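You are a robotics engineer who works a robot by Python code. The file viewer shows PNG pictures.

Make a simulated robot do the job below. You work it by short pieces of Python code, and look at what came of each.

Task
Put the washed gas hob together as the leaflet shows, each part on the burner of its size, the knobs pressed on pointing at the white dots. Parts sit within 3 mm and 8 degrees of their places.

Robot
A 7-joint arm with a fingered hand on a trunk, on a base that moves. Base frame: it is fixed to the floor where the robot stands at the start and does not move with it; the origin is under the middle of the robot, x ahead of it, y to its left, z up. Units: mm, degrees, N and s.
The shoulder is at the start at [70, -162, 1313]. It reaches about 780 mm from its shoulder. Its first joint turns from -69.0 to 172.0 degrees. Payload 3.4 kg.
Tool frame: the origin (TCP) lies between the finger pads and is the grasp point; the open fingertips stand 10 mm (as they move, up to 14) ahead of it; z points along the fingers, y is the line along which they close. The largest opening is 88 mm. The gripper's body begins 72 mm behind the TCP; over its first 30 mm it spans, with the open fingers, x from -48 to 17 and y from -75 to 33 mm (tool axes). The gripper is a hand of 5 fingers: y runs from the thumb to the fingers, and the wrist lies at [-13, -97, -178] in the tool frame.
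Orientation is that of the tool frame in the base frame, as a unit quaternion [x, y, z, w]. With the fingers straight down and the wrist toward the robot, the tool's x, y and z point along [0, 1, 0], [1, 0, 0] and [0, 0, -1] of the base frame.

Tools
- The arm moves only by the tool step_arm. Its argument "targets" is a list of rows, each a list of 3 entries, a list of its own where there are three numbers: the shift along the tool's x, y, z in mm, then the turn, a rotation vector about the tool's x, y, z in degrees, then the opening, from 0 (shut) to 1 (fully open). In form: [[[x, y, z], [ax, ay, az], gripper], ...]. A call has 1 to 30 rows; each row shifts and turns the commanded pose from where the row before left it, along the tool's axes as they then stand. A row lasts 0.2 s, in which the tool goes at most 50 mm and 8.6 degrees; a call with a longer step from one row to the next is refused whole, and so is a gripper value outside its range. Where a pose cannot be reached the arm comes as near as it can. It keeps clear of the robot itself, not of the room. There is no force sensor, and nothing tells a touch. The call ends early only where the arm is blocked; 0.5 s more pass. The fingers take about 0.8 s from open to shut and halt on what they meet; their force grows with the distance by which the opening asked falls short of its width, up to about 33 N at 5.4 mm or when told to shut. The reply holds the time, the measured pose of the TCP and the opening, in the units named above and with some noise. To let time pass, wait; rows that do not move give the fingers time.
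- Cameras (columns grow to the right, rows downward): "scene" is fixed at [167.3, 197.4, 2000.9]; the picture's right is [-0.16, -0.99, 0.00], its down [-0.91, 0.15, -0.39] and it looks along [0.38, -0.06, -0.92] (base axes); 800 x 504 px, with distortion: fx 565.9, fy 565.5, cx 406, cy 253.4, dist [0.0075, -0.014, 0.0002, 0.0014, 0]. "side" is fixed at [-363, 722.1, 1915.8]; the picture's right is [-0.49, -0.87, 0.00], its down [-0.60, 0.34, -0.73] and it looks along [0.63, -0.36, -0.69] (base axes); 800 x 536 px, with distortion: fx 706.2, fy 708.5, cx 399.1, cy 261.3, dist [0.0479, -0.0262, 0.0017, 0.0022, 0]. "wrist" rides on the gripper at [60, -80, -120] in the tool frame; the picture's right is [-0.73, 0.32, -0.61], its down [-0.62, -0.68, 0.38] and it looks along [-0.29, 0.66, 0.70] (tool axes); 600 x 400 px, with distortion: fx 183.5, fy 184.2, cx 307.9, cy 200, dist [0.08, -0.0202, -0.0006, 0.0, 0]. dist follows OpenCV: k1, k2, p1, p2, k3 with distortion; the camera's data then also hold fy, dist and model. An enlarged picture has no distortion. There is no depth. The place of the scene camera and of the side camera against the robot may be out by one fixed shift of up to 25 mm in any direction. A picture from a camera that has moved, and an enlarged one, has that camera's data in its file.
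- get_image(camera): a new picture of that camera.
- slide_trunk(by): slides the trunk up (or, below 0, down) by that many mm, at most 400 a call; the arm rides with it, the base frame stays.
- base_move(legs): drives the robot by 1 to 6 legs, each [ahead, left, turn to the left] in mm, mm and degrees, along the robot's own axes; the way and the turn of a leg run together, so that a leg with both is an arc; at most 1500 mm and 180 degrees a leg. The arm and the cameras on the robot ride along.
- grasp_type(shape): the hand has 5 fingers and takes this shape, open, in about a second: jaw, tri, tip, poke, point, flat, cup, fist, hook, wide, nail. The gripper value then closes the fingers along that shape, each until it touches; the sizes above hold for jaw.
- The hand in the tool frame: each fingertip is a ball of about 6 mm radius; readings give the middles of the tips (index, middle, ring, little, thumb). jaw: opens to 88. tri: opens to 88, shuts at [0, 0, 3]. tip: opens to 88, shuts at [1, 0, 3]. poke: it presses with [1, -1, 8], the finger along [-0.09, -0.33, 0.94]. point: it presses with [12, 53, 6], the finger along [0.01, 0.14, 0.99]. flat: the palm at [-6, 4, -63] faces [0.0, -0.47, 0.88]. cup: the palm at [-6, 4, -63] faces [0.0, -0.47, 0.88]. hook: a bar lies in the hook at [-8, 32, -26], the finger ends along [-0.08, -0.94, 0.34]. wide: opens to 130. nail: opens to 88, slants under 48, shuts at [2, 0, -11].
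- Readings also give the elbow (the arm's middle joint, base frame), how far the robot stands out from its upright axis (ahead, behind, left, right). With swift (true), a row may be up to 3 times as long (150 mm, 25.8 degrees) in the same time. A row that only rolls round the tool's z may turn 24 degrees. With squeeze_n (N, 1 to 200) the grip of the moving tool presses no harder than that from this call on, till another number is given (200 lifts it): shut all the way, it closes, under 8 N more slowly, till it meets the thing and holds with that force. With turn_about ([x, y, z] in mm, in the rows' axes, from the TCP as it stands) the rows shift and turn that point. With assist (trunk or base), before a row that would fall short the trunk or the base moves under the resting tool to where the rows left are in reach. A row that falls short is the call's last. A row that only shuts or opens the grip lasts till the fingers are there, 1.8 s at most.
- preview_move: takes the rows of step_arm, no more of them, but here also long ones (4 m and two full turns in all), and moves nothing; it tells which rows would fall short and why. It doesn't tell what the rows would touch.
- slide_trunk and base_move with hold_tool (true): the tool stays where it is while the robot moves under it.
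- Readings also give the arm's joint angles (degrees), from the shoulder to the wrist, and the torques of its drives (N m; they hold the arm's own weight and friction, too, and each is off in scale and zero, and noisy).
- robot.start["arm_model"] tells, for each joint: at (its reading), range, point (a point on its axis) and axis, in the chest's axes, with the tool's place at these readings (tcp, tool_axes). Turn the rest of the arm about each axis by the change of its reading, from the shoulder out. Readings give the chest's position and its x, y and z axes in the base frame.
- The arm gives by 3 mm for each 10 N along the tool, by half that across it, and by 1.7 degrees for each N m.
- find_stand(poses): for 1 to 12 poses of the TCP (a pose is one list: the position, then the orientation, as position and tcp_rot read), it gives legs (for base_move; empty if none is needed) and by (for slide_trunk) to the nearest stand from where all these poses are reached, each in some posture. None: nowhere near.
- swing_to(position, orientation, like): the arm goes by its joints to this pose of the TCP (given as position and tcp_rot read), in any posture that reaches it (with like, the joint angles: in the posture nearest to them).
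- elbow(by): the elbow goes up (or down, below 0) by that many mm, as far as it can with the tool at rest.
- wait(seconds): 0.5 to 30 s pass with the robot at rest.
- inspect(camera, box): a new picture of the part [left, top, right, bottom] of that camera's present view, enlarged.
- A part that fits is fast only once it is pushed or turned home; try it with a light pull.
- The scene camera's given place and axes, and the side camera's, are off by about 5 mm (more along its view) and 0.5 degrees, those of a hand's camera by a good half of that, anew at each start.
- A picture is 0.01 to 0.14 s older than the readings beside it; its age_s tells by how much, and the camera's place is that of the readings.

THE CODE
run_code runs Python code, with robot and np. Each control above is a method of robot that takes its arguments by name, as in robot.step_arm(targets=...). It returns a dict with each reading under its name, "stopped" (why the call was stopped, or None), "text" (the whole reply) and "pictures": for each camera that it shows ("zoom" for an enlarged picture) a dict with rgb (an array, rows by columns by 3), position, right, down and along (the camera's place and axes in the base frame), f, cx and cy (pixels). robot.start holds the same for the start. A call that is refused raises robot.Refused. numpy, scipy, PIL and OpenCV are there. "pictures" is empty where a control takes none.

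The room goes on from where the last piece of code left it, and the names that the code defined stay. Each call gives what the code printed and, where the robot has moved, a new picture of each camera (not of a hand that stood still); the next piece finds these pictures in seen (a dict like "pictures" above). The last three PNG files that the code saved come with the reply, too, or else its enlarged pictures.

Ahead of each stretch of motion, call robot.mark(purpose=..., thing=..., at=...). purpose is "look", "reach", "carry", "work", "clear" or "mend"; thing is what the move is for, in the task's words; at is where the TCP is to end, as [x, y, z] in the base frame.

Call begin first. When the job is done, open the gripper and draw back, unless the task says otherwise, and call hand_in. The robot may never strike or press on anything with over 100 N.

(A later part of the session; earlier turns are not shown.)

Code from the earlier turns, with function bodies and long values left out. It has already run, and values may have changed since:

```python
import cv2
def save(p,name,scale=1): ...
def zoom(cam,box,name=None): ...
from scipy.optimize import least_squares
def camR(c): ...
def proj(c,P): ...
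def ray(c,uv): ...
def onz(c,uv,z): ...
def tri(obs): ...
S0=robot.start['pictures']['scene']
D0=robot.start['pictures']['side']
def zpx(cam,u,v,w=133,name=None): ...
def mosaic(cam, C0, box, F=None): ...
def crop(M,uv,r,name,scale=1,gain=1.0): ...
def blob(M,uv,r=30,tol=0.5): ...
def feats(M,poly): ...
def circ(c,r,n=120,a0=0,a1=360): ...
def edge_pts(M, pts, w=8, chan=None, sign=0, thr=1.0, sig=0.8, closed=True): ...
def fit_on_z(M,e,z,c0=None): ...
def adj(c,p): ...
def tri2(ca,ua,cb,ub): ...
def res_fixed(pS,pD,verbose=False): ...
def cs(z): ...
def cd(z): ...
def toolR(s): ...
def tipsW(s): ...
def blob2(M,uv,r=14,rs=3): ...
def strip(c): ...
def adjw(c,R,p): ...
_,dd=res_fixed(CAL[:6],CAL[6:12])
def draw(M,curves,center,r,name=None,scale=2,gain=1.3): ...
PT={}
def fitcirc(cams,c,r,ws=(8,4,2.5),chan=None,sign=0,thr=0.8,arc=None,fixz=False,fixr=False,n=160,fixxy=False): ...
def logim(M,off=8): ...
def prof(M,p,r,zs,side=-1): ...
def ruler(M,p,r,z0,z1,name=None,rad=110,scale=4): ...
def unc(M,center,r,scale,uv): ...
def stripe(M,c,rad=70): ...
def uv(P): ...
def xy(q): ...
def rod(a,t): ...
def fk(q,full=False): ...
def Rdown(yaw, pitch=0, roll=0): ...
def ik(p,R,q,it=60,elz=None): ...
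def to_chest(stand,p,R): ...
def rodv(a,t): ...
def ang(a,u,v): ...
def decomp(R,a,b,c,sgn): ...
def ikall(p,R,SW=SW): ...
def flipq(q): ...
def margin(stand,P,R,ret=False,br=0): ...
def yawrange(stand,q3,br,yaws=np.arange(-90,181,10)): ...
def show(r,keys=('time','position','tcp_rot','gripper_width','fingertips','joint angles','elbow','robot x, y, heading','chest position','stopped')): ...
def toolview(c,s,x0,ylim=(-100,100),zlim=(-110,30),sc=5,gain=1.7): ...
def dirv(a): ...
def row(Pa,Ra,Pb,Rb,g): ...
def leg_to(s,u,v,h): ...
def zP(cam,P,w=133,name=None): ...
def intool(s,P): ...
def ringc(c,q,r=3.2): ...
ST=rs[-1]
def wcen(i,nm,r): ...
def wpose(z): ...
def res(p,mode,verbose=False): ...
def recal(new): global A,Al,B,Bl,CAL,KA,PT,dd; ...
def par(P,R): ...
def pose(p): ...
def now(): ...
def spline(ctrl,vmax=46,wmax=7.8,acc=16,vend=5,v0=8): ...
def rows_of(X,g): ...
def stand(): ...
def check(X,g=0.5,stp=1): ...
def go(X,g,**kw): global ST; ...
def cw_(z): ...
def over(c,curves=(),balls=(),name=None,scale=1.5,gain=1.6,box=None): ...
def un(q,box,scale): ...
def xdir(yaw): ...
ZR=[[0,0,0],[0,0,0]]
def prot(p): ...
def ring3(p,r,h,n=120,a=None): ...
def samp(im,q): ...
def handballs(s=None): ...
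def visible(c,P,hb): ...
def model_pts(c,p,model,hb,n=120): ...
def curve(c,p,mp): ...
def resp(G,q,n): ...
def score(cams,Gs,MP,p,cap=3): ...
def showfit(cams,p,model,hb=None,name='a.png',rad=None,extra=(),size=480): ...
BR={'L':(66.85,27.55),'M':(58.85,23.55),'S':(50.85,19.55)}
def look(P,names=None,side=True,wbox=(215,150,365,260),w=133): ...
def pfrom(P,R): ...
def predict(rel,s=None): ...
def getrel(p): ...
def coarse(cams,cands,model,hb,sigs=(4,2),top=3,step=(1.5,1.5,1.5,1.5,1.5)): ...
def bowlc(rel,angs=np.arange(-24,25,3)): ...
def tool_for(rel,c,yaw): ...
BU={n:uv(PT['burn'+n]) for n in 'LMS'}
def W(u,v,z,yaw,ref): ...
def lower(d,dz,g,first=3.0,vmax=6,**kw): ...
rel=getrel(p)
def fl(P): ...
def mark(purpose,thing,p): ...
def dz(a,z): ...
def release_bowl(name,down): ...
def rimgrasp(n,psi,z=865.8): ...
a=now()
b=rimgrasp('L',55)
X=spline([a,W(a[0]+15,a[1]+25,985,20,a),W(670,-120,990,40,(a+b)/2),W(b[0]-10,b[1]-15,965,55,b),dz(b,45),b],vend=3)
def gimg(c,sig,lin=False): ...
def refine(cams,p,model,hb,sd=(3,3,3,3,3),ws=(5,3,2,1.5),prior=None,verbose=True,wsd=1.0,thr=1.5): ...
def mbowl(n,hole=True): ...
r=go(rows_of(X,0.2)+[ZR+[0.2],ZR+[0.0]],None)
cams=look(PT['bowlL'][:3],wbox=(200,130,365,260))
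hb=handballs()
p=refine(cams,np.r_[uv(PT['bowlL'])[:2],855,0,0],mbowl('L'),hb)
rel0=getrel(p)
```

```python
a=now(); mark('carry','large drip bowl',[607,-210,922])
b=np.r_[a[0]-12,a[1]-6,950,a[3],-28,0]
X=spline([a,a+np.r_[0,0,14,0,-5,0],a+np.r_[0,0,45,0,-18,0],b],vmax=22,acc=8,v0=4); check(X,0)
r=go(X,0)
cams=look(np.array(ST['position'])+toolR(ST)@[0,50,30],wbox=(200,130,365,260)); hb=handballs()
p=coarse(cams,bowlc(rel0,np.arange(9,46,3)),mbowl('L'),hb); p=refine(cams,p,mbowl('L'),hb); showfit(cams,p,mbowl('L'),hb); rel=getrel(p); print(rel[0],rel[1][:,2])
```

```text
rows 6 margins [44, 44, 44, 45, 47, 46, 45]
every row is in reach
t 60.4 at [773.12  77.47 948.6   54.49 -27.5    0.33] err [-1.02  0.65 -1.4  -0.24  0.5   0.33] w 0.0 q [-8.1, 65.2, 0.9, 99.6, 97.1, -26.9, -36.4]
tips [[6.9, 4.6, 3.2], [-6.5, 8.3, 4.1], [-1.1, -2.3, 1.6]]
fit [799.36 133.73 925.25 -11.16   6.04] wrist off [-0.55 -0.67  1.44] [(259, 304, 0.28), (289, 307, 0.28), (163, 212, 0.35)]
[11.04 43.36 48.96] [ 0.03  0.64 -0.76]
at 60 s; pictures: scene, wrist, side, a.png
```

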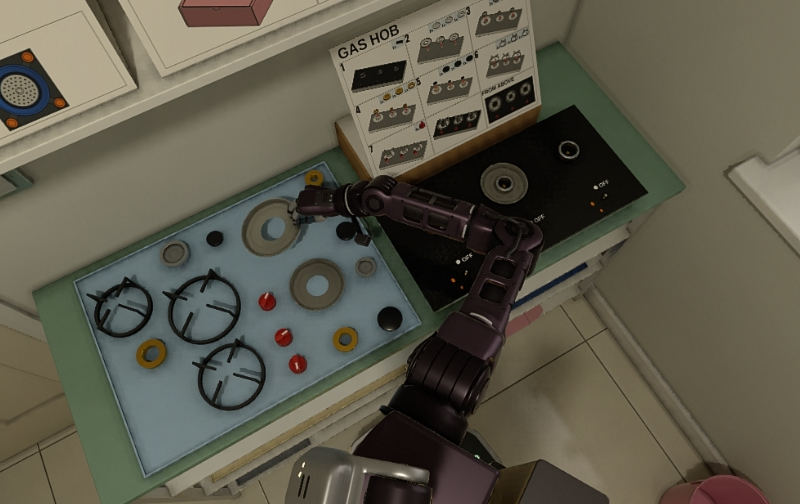

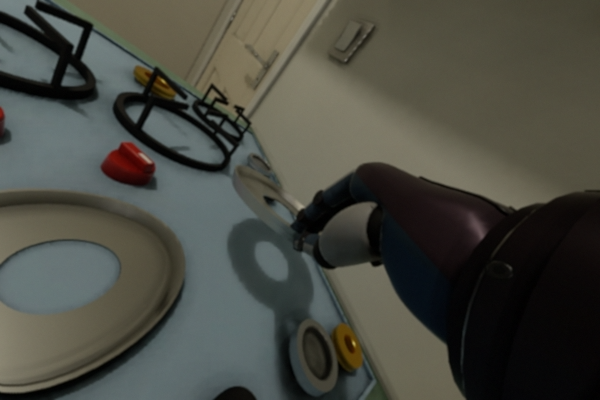

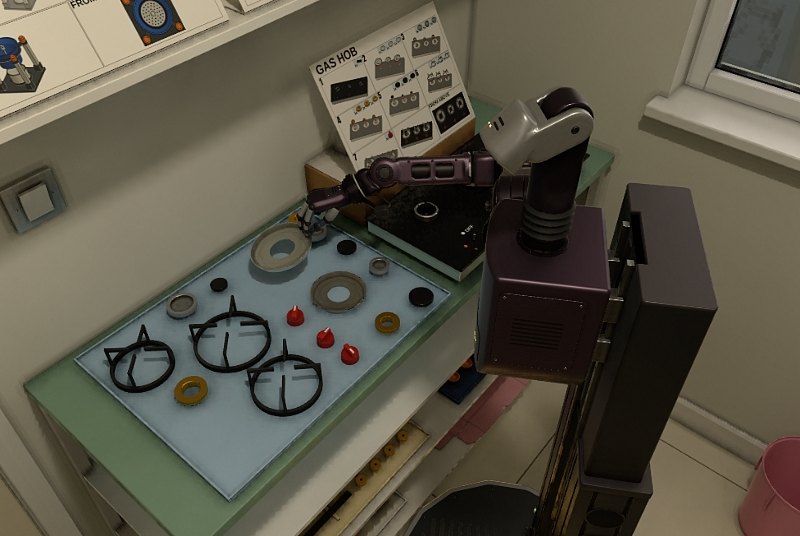

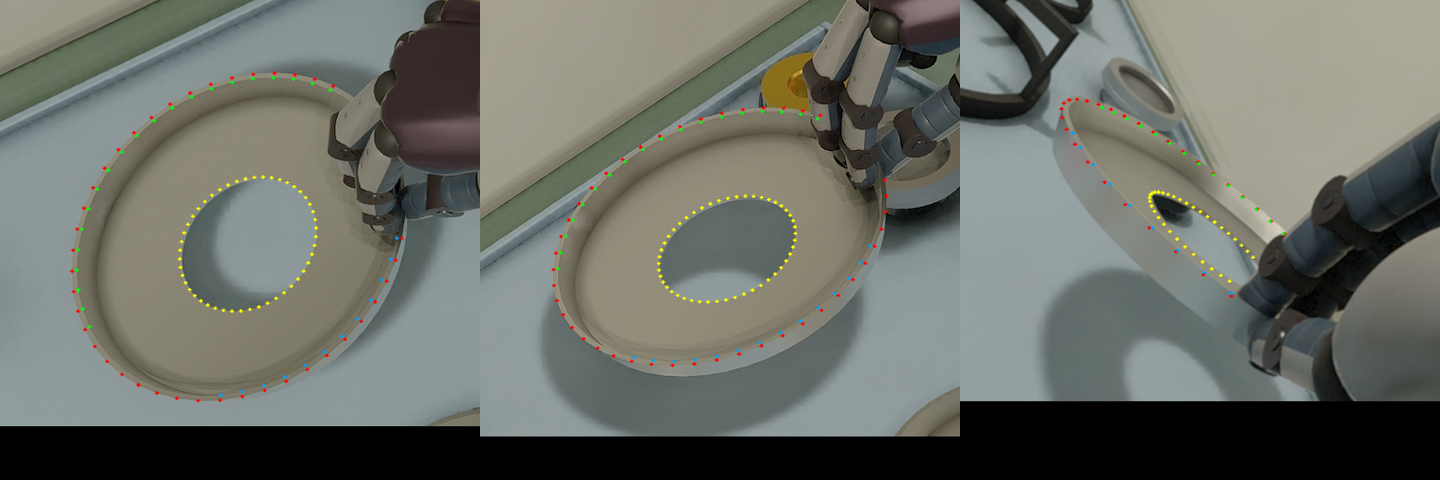

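```python
cams=look(np.array(ST['position'])+toolR(ST)@[0,50,30],wbox=(200,130,365,260)); p=refine(cams,p,mbowl('L'),hb); rel=getrel(p)
a=now(); b=tool_for(rel,[*BU['L'][:2],935],35); print(b)
X=spline([a,W(730,45,975,52,(a+b)/2),W(635,-40,980,42,b),W(b[0],b[1]+10,975,35,b),b],vmax=36,acc=8); check(X,0)
for x in X:
    P,R=pose(x); pp=pfrom(P+R@rel[0],R@rel[1]); ring=np.array([uv(q) for q in ring3(pp,63,0)]); print(pp,ring[:,2].min().round(),np.linalg.norm(pp[:2]-[772,-100]).round())
```

```text
fit [799.37 133.74 925.25 -11.15   6.04] wrist off [-0.55 -0.63  1.43] [(258, 304, 0.27), (288, 307, 0.28), (161, 212, 0.36)]
[ 606.66 -213.9   944.17   35.    -40.08    2.35]
rows 14 margins [45, 42, 39, 32, 26, 22, 19, 19, 17, 16, 16, 16, 16, 17, 17]
every row is in reach
[799.37 133.74 925.25 -11.15   6.04] 911.0 235.0
[791.55 127.5  931.41 -10.05   5.56] 919.0 228.0
[778.5  116.35 940.21  -8.38   4.83] 930.0 216.0
[760.49  99.17 949.79  -6.37   3.91] 942.0 199.0
[738.92  75.02 957.98  -4.38   2.93] 952.0 178.0
[718.61  47.24 962.99  -2.85   2.09] 959.0 157.0
[701.01  16.92 965.58  -1.77   1.41] 963.0 137.0
[686.57 -15.54 966.74  -1.05   0.9 ] 965.0 120.0
[675.11 -49.52 966.86  -0.57   0.53] 966.0 109.0
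[666.17 -83.21 965.46  -0.27   0.27] 965.0 107.0
[ 659.92 -112.17  962.24   -0.12    0.12] 962.0 113.0
[ 655.74 -135.53  957.08   -0.04    0.04] 957.0 122.0
[ 653.24 -152.64  949.97   -0.01    0.01] 950.0 130.0
[ 652.13 -162.67  941.66   -0.      0.  ] 942.0 135.0
[ 651.93 -166.29  935.      0.      0.  ] 935.0 137.0
at 60 s; pictures: scene, wrist, side, 229_zoom.png, 230_zoom.png, 231_zoom.png
```

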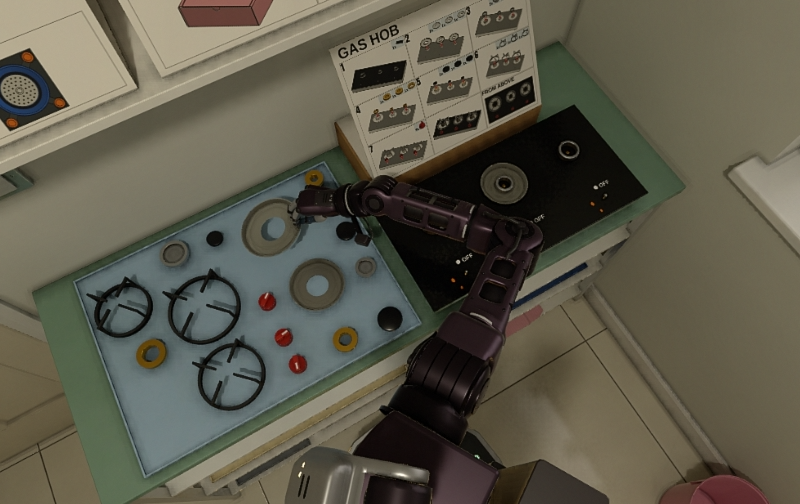

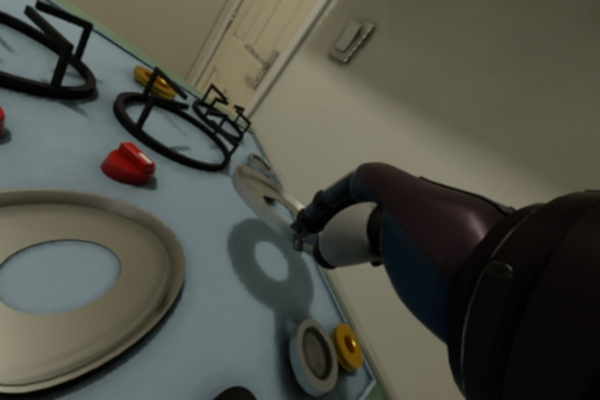

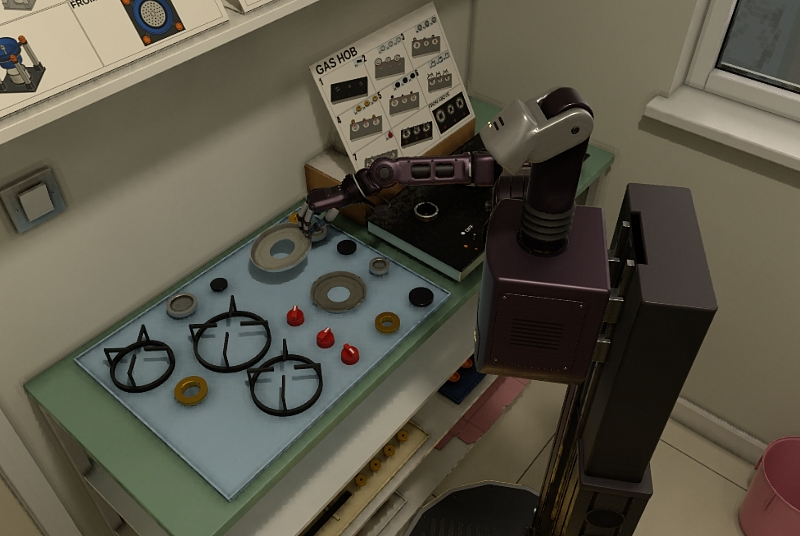

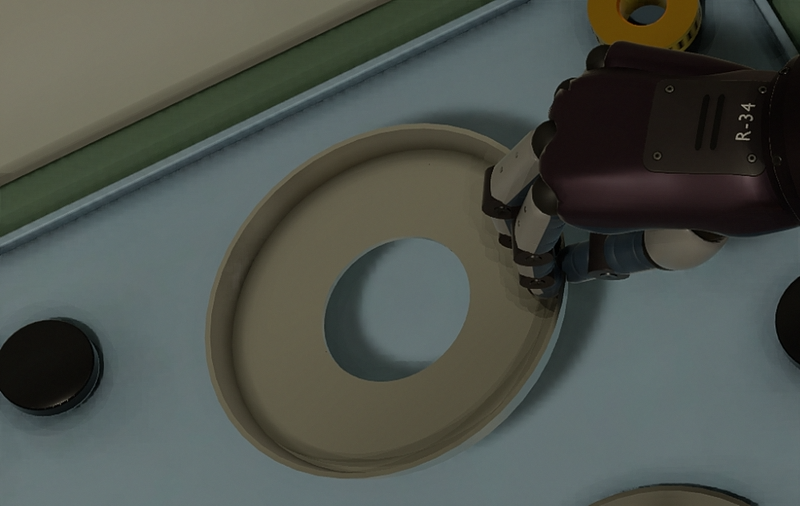

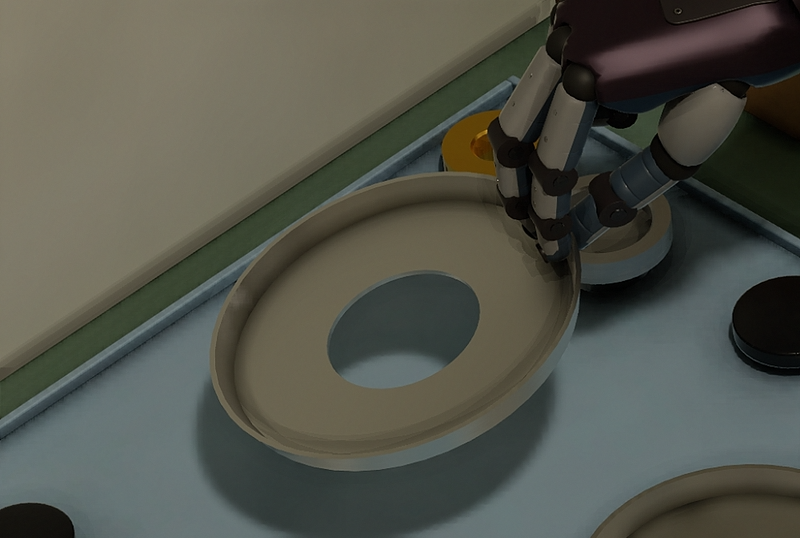

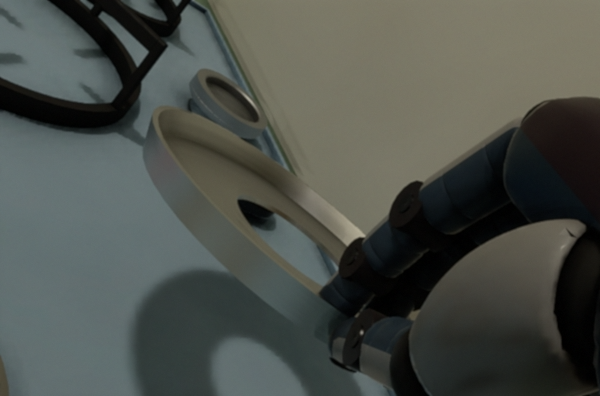

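```python
r=go(X,0); print(uv(r['elbow']))
cams=look(xy([*BU['L'][:2],940]),wbox=(200,130,365,260)); hb=handballs()
p=coarse(cams,bowlc(rel,np.arange(-9,16,3)),mbowl('L'),hb); p=refine(cams,p,mbowl('L'),hb); showfit(cams,p,mbowl('L'),hb,extra=[circ(PT['burnL']+[0,0,13.5],27,30)]); print(predict(rel),BU['L'])
```

```text
t 64.6 at [ 607.09 -215.83  941.8    35.44  -40.46    2.28] err [ 0.42 -1.93 -2.37  0.44 -0.39 -0.07] w 0.0 q [-47.0, 26.6, 67.6, 89.9, 128.3, -63.2, -81.6]
tips [[7.3, 6.6, 3.7], [-7.4, 4.9, 1.9], [1.5, -3.2, 1.8]]
[ 239.57 -207.99 1033.4 ]
fit [ 663.39 -172.38  928.7     0.32    3.55] wrist off [ 0.29 -0.14  1.68] [(96, 315, 0.52), (125, 313, 0.54), (31, 182, 0.58)]
[ 652.08 -167.88  933.05    0.18   -0.35] [ 651.93 -166.29  907.61]
at 65 s; pictures: scene, wrist, side, a.png
```

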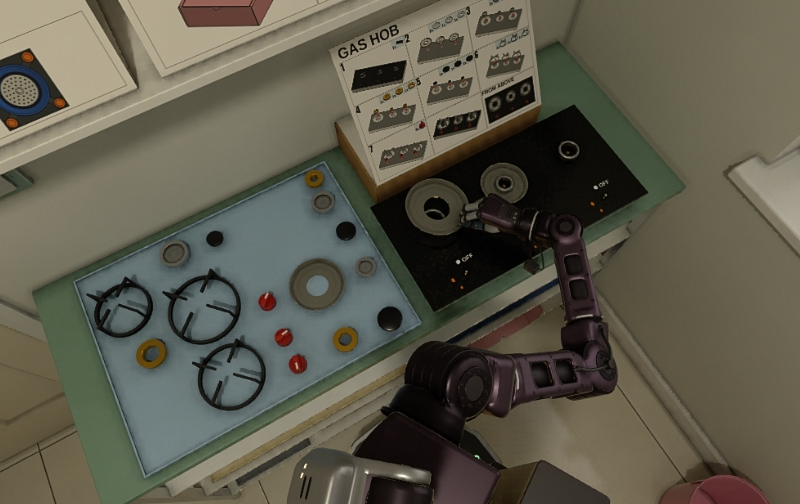

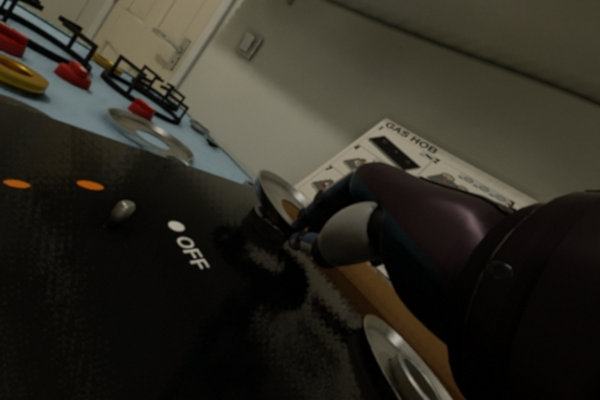

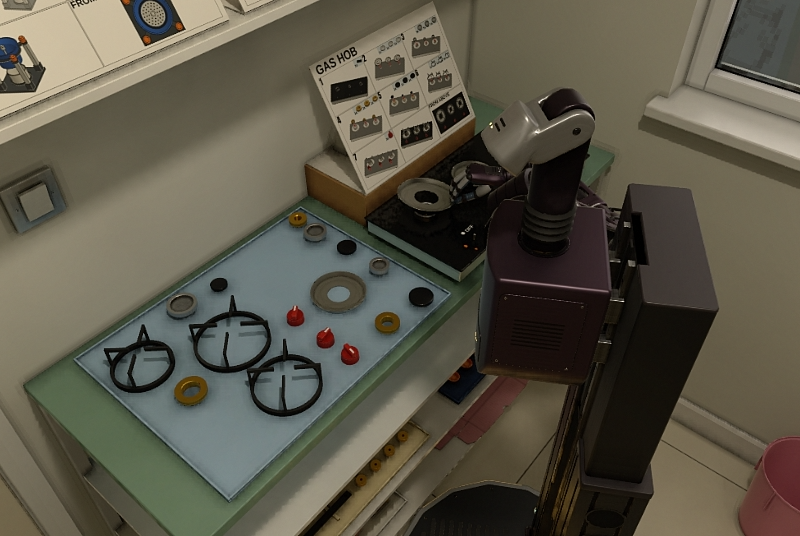

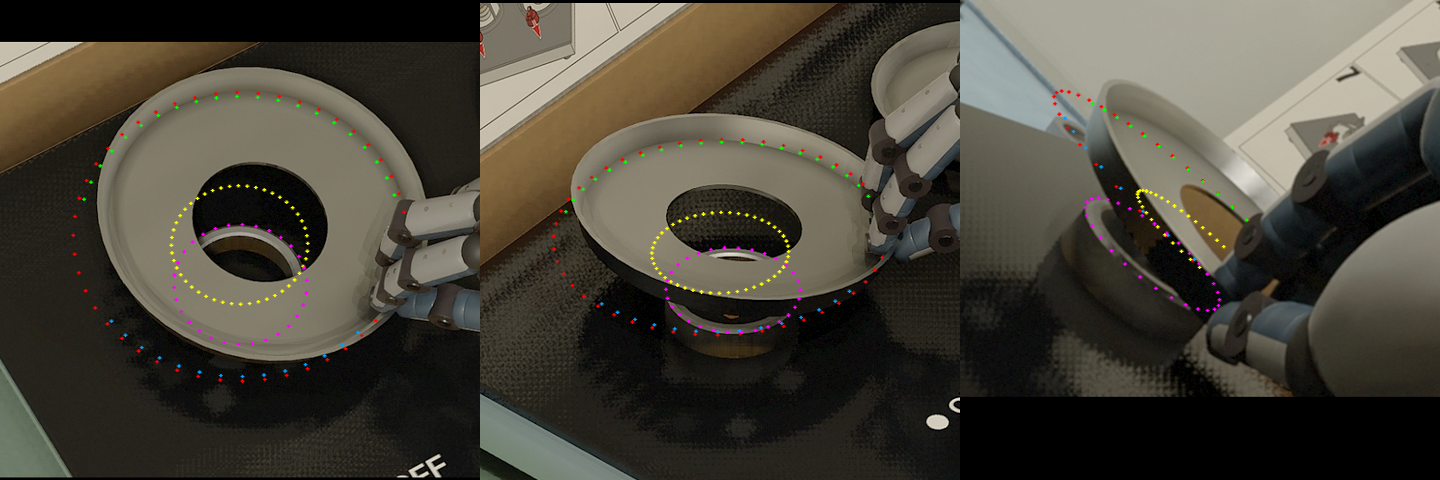

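```python
def bowlc2(rel,angs,yaws):
    out=[]
    for t in angs:
        for y in yaws:
            M=rod([1,0,0],np.radians(t))@rod(rel[1][:,2],np.radians(y)); out.append(predict((M@(rel[0]-[0,0,3])+[0,0,3],M@rel[1])))
    return out
p=coarse(cams,bowlc2(rel,np.arange(-21,7,3),np.arange(-21,22,3)),mbowl('L'),hb,sigs=(6,3,2)); p=refine(cams,p,mbowl('L'),hb); showfit(cams,p,mbowl('L'),hb,extra=[circ(PT['burnL']+[0,0,13.5],27,30)])
rel=getrel(p); print(rel[0],rel[1][:,2],ST['joint torques'])
```

```text
fit [ 664.58 -182.05  937.48    6.9    -1.63] wrist off [-0.21 -0.83  0.67] [(299, 309, 0.29), (246, 304, 0.12), (137, 162, 0.34)]
[-7.66 47.74 46.12] [-0.05  0.57 -0.82] [-3.81, 7.46, 4.81, 1.98, 0.87, 0.0, 0.09]
at 65 s; pictures: a.png
```

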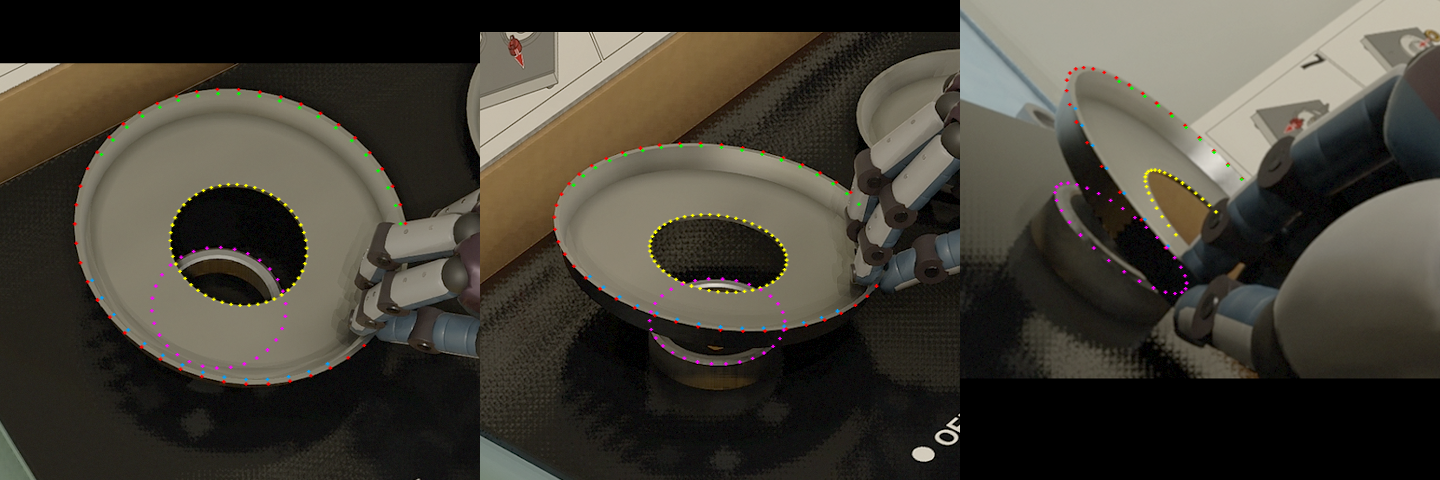

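```python
a=now(); b=tool_for(rel,[*BU['L'][:2],926],a[3]); print(b-a)
X=spline([a,np.r_[b[:2],a[2]-2,b[3:]],b],vmax=10,wmax=3,acc=5,v0=4,vend=3); r=go(X,0)
cams=look(xy([*BU['L'][:2],935]),wbox=(200,130,365,260)); hb=handballs()
p=coarse(cams,bowlc2(rel,np.arange(-6,7,3),np.arange(-12,13,3)),mbowl('L'),hb); p=refine(cams,p,mbowl('L'),hb); showfit(cams,p,mbowl('L'),hb,extra=[circ(PT['burnL']+[0,0,13.5],27,30)]); print(predict(rel),BU['L'])
```

```text
[-14.35  20.18  -5.83   0.     5.47  -5.71]
t 66.6 at [ 594.6  -195.63  936.7    35.05  -35.02   -3.05] err [ 1.87  0.02  0.73 -0.39 -0.03  0.38] w 0.0 q [-51.5, 21.4, 66.1, 103.1, 119.9, -52.8, -76.5]
tips [[6.8, 3.8, 2.3], [-7.3, 7.2, 3.2], [-5.2, -3.5, 1.4]]
fit [ 641.15 -151.44  928.18   -5.41   -5.65] wrist off [0.36 0.21 1.16] [(288, 312, 0.31), (285, 305, 0.32), (28, 220, 0.61)]
[ 653.85 -166.41  926.7     0.27    0.16] [ 651.93 -166.29  907.61]
at 67 s; pictures: scene, wrist, side, a.png
```

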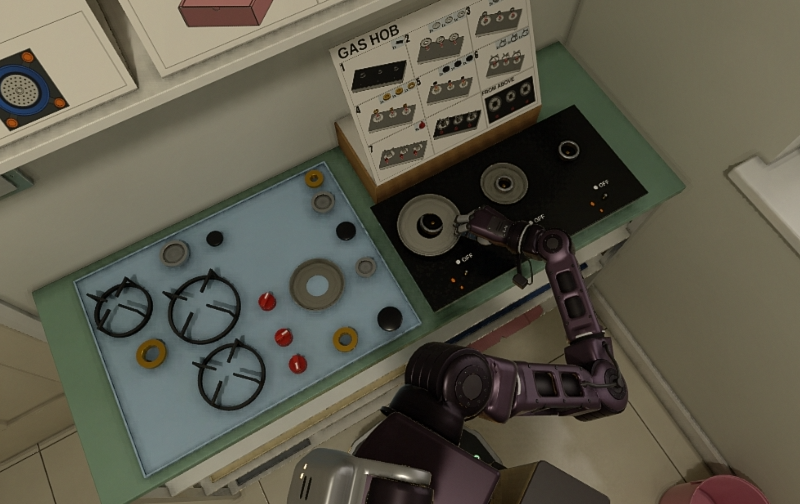

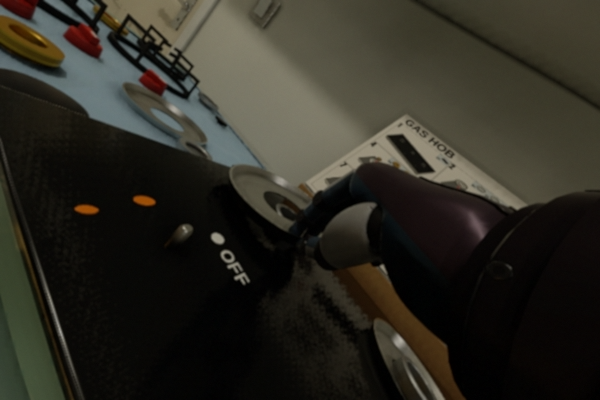

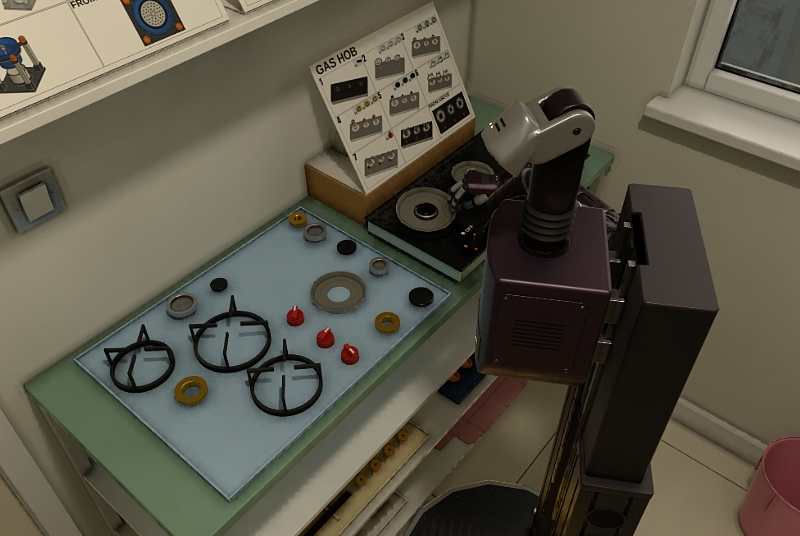

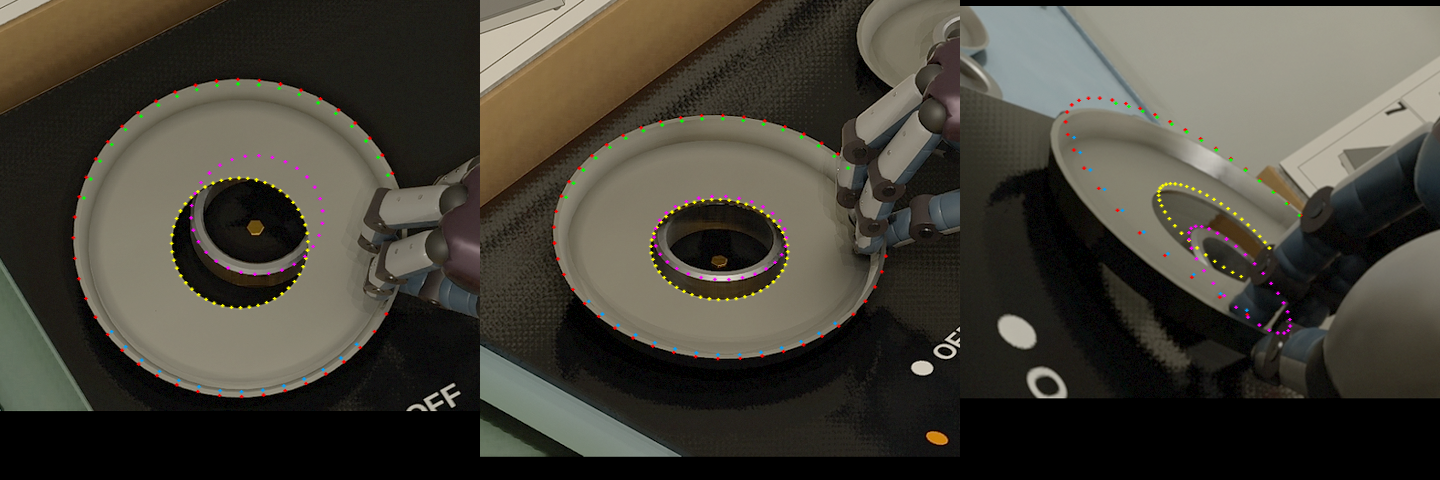

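```python
for i in range(2):
    cams=look(xy([*BU['L'][:2],935]),wbox=(200,130,365,260))
    p=coarse(cams[:2],bowlc2(getrel(p),np.arange(-6,7,3),np.arange(-18,19,3)),mbowl('L'),hb); p=refine(cams,p,mbowl('L'),hb); showfit(cams,p,mbowl('L'),hb,name='ab'[i]+'.png',extra=[circ(PT['burnL']+[0,0,13.5],27,30)])
    print(cams[2]['position'])
```

```text
fit [ 641.19 -151.47  928.09   -5.33   -5.8 ] wrist off [ 0.13 -1.74 -1.53] [(288, 313, 0.33), (278, 305, 0.4), (80, 215, 0.62)]
[498.02 -45.4  988.23]
fit [ 641.19 -151.47  928.1    -5.35   -5.77] wrist off [-0.12 -2.95 -0.86] [(289, 313, 0.32), (282, 305, 0.41), (89, 212, 0.59)]
[498.02 -45.4  988.23]
at 67 s; pictures: a.png, b.png
```

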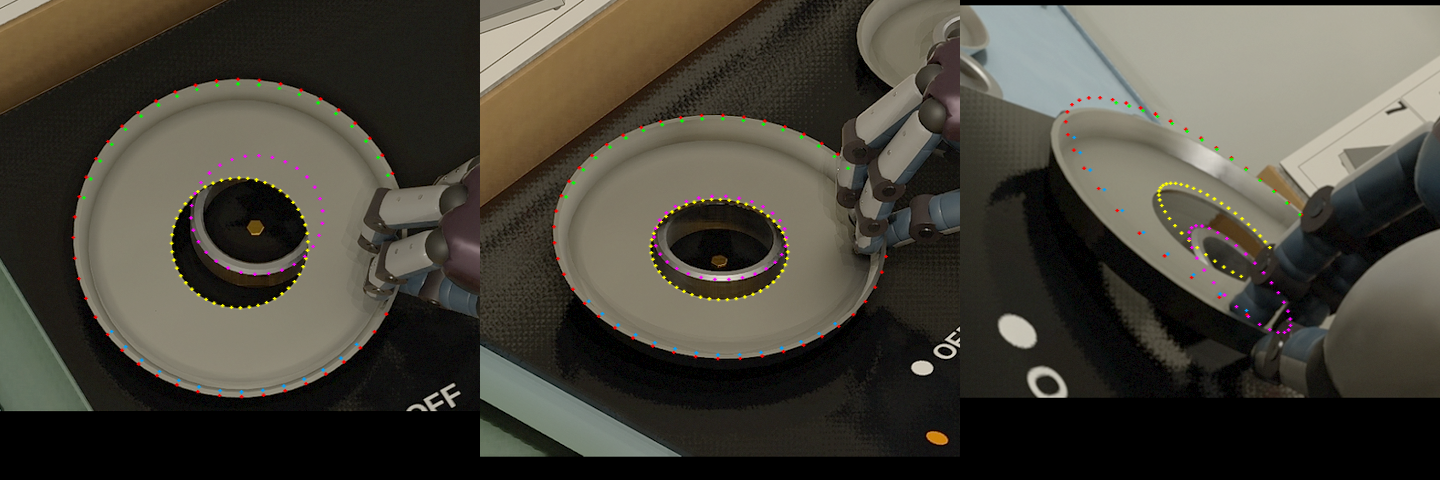

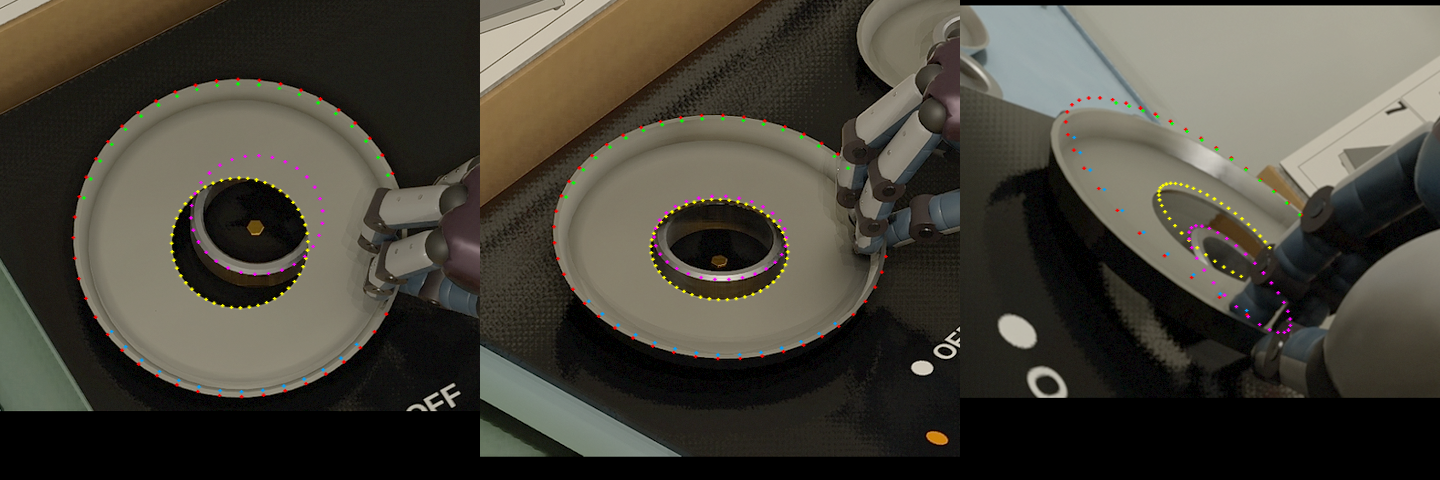

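```python
def fitbowl(n,rel,name='a.png',side=True,angs=np.arange(-9,10,3),yaws=np.arange(-24,25,3)):
    global cams,hb
    pp=predict(rel); cams=look(xy(pp[:3])+[0,0,6],side=side,wbox=(190,120,365,270),w=150); hb=handballs()
    p=coarse(cams,bowlc2(rel,angs,yaws),mbowl(n),hb,sigs=(6,3,2)); p=refine(cams,p,mbowl(n),hb)
    showfit(cams,p,mbowl(n),hb,name=name,extra=[circ(PT['burn'+n]+[0,0,13.5],BR[n][1]-0.5,30)]); return p
for i in range(2):
    ST=robot.wait(seconds=0.5); print(ST['time'],now(),[ST['fingertips'][j] for j in (0,1,4)])
    p=fitbowl('L',getrel(p),'ab'[i]+'.png')
```

```text
67.1 [ 594.57 -195.73  936.9    35.05  -35.08   -3.17] [[2.6, -14.3, -7.5], [-7.4, 1.9, 0.6], [-11.9, 12.2, -7.0]]
fit [ 624.09 -132.17  909.26   -9.49    5.41] wrist off [ 0.78 -0.21  0.57] [(80, 328, 0.63), (109, 328, 0.69), (112, 294, 0.74)]
68.2 [ 594.51 -195.6   937.     35.05  -35.08   -3.17] [[3.1, -13.6, -6.2], [-7.1, 2.2, 0.0], [-10.8, 14.2, -6.2]]
fit [ 623.71 -131.54  908.68  -10.31    3.83] wrist off [ 1.14 -0.36  0.77] [(84, 328, 0.51), (116, 327, 0.72), (116, 294, 0.64)]
at 68 s; pictures: scene, wrist, side, a.png, b.png
```

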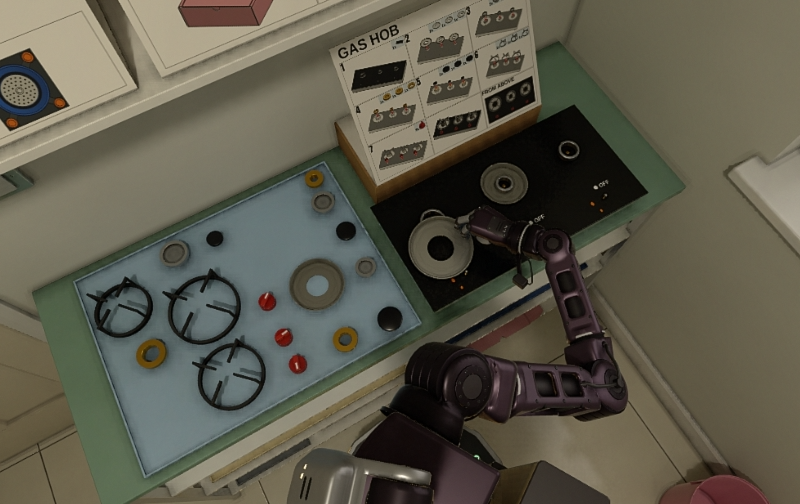

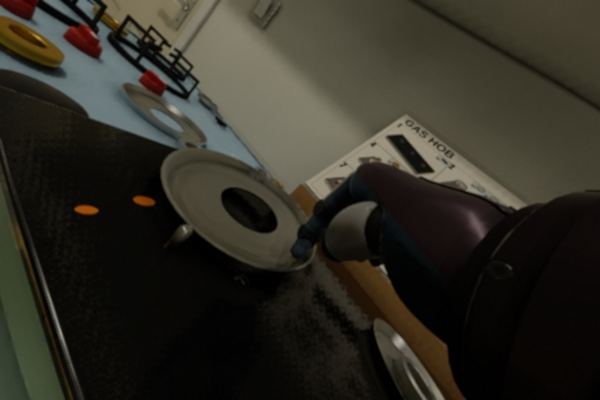

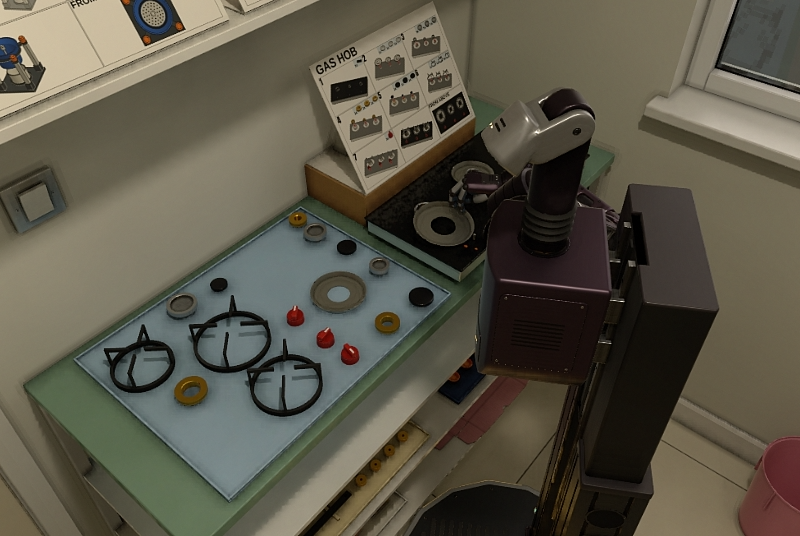

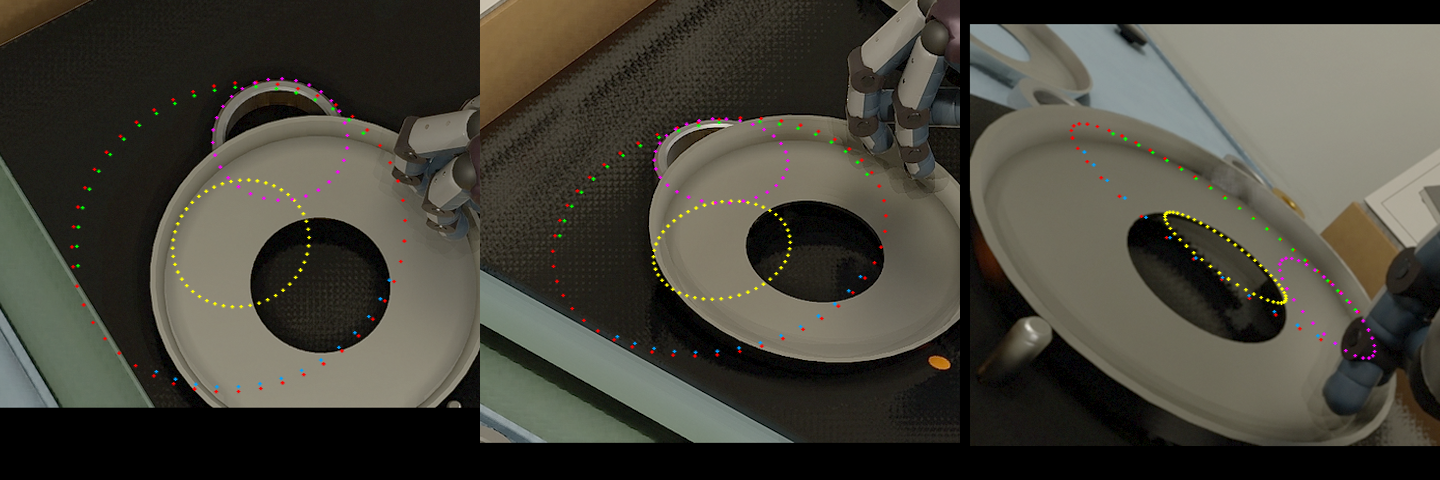

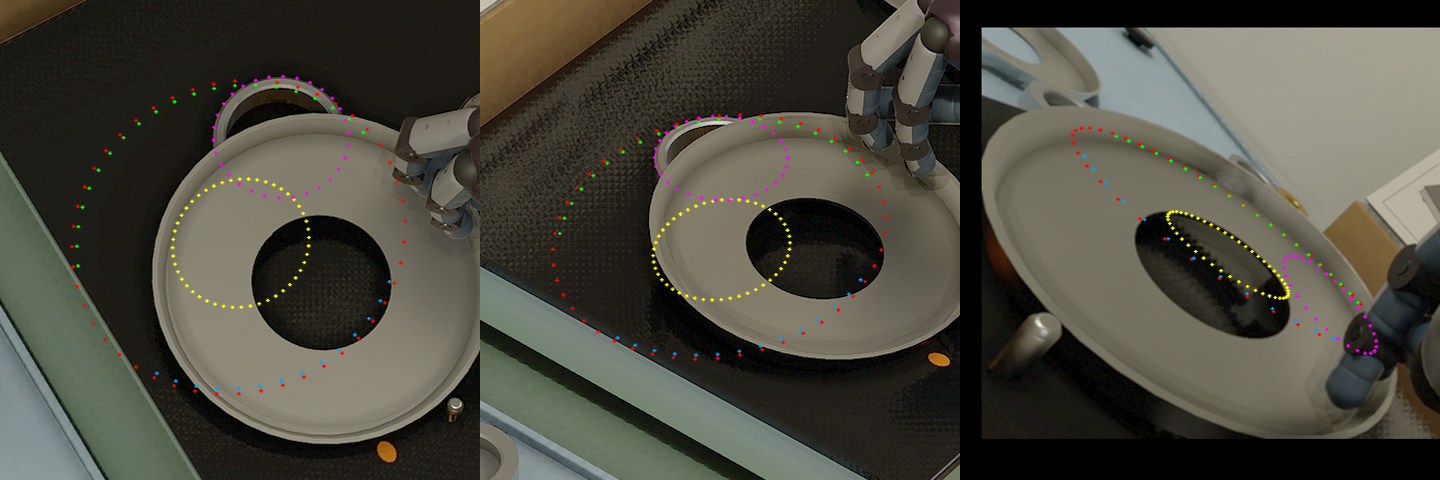

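```python
cams=look(xy([592,-160,922]),wbox=(150,130,365,290),w=150); hb=handballs()
c0=uv(tri([(cs(S0),(440.5,248.5)),(cd(D0),(443,225.5))])[0]); print(c0)
cands=[np.r_[c0[0]+du,c0[1]+dv,c0[2]-2,tx,ty] for du in (-2,2) for dv in (-2,2) for tx in (-4,0,4) for ty in (-14,-10,-6)]
p=coarse(cams,cands,mbowl('L'),hb,sigs=(6,3,2)); p=refine(cams,p,mbowl('L'),hb); showfit(cams,p,mbowl('L'),hb)
for i,n in enumerate(('dL',)): print(uv(dd[n]))
for yaw in (-15,0,15):
    for u in (650,716): print(yaw,u,margin(stand(),*pose([u,-165,935,yaw,8,0]),ret=True,br=1))
```

```text
[ 589.08 -146.74  920.3 ]
fit [ 590.58 -148.15  916.42   -1.7    -7.95] wrist off [-0.77 -1.47  0.94] [(292, 292, 0.3), (286, 298, 0.27), (251, 293, 0.42)]
[ 549.25 -166.11  907.68]
-15 650 (np.float64(15.815488563821475), array([ 109.47,  121.47, -120.25,  120.12,   51.27,  -65.18,   54.4 ]), np.float64(90.0))
-15 716 (np.float64(17.831815508140522), array([ 118.53,  110.71, -127.6 ,  106.01,   55.12,  -63.17,   51.95]), np.float64(90.0))
0 650 (np.float64(22.562543405742417), array([ 108.59,  122.78, -118.62,  117.26,   59.53,  -58.44,   33.94]), np.float64(90.0))
0 716 (np.float64(21.46246978063205), array([ 117.03,  111.73, -125.54,  103.23,   63.53,  -56.91,   31.38]), np.float64(90.0))
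15 650 (np.float64(24.090077667412856), array([ 108.34,  122.91, -117.58,  113.38,   70.62,  -54.56,   11.57]), np.float64(90.0))
15 716 (np.float64(22.21123000134574), array([ 116.9 ,  111.73, -124.79,   99.2 ,   74.79,  -53.54,    8.6 ]), np.float64(90.0))
at 68 s; pictures: a.png
```

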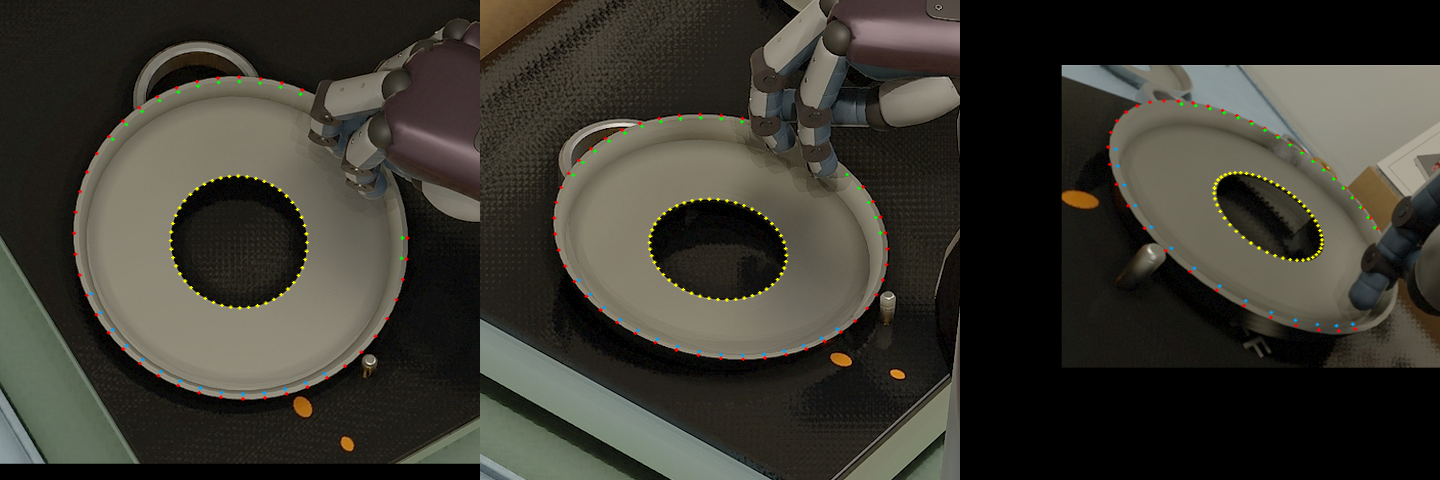

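```python
pL=p.copy(); psi=-8
cpt=uv(ring3(pL,64.3,9,a=np.radians([psi]))[0]); print(cpt)
gL=np.r_[(cpt+1.0*xdir(psi))[:2],cpt[2]+1.8,psi,4,0]
a=now(); mark('mend','large drip bowl',gL)
X=spline([a,dz(a,35),np.r_[630,-170,985,10,-10,0],dz(gL,40),dz(gL,22)],vmax=30); 
g=np.interp(np.arange(len(X)-1),[0,1,3],[0,0,0.22]); check(X,g); print(X)
```

```text
[ 652.38 -156.7   934.4 ]
rows 10 margins [16, 14, 16, 15, 15, 17, 15, 15, 17, 19, 19]
every row is in reach
[[ 594.51 -195.6   937.     35.05  -35.08   -3.17]
 [ 595.75 -194.71  951.49   34.18  -34.21   -3.06]
 [ 602.51 -189.87  967.94   29.37  -29.47   -2.49]
 [ 609.82 -184.67  974.64   24.12  -24.37   -1.92]
 [ 617.14 -179.51  977.88   18.82  -19.32   -1.39]
 [ 624.45 -174.42  979.34   13.47  -14.33   -0.92]
 [ 631.76 -169.41  979.68    8.03   -9.42   -0.54]
 [ 639.05 -164.51  978.72    2.49   -4.62   -0.26]
 [ 646.16 -159.82  975.2    -3.     -0.03   -0.08]
 [ 651.19 -156.56  967.55   -6.95    3.17   -0.01]
 [ 652.52 -155.71  958.2    -8.      4.      0.  ]]
at 68 s; pictures: scene, wrist, side
```

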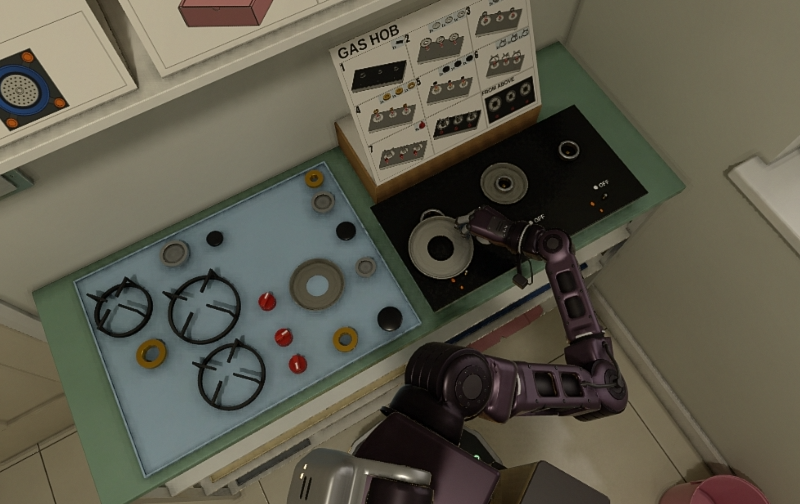

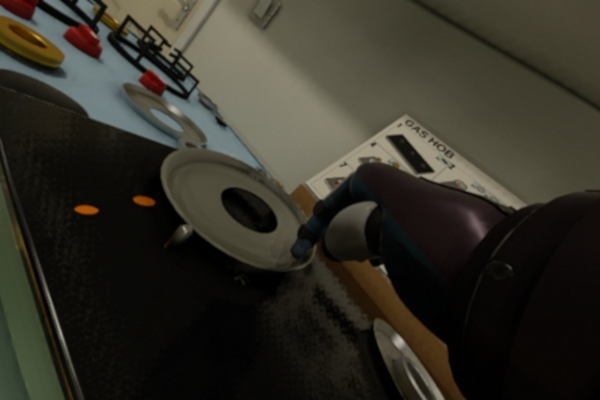

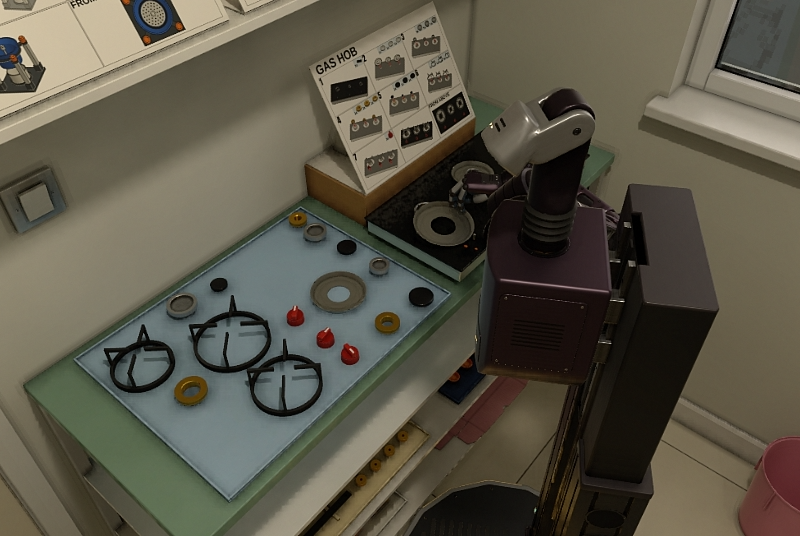

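```python
r=go(X,g)
cams=look(xy([600,-150,930]),wbox=(190,190,365,330),w=150); hb=handballs(); p=refine(cams,pL,mbowl('L'),hb); showfit(cams,p,mbowl('L'),hb)
```

```text
t 70.6 at [ 651.88 -156.19  958.5    -7.97    3.78   -0.23] err [-0.63 -0.48  0.3   0.03 -0.22 -0.23] w 18.4 q [-50.5, 48.9, 58.0, 125.0, 49.0, -77.1, 37.1]
tips [[6.9, 15.7, 4.4], [-8.0, 16.2, 3.0], [-0.8, -17.1, 3.4]]
fit [ 590.54 -148.15  916.5    -1.79   -7.86] wrist off [-1.85  0.26  1.19] [(243, 252, 0.29), (283, 313, 0.26), (126, 129, 0.47)]
at 71 s; pictures: scene, wrist, side, a.png
```

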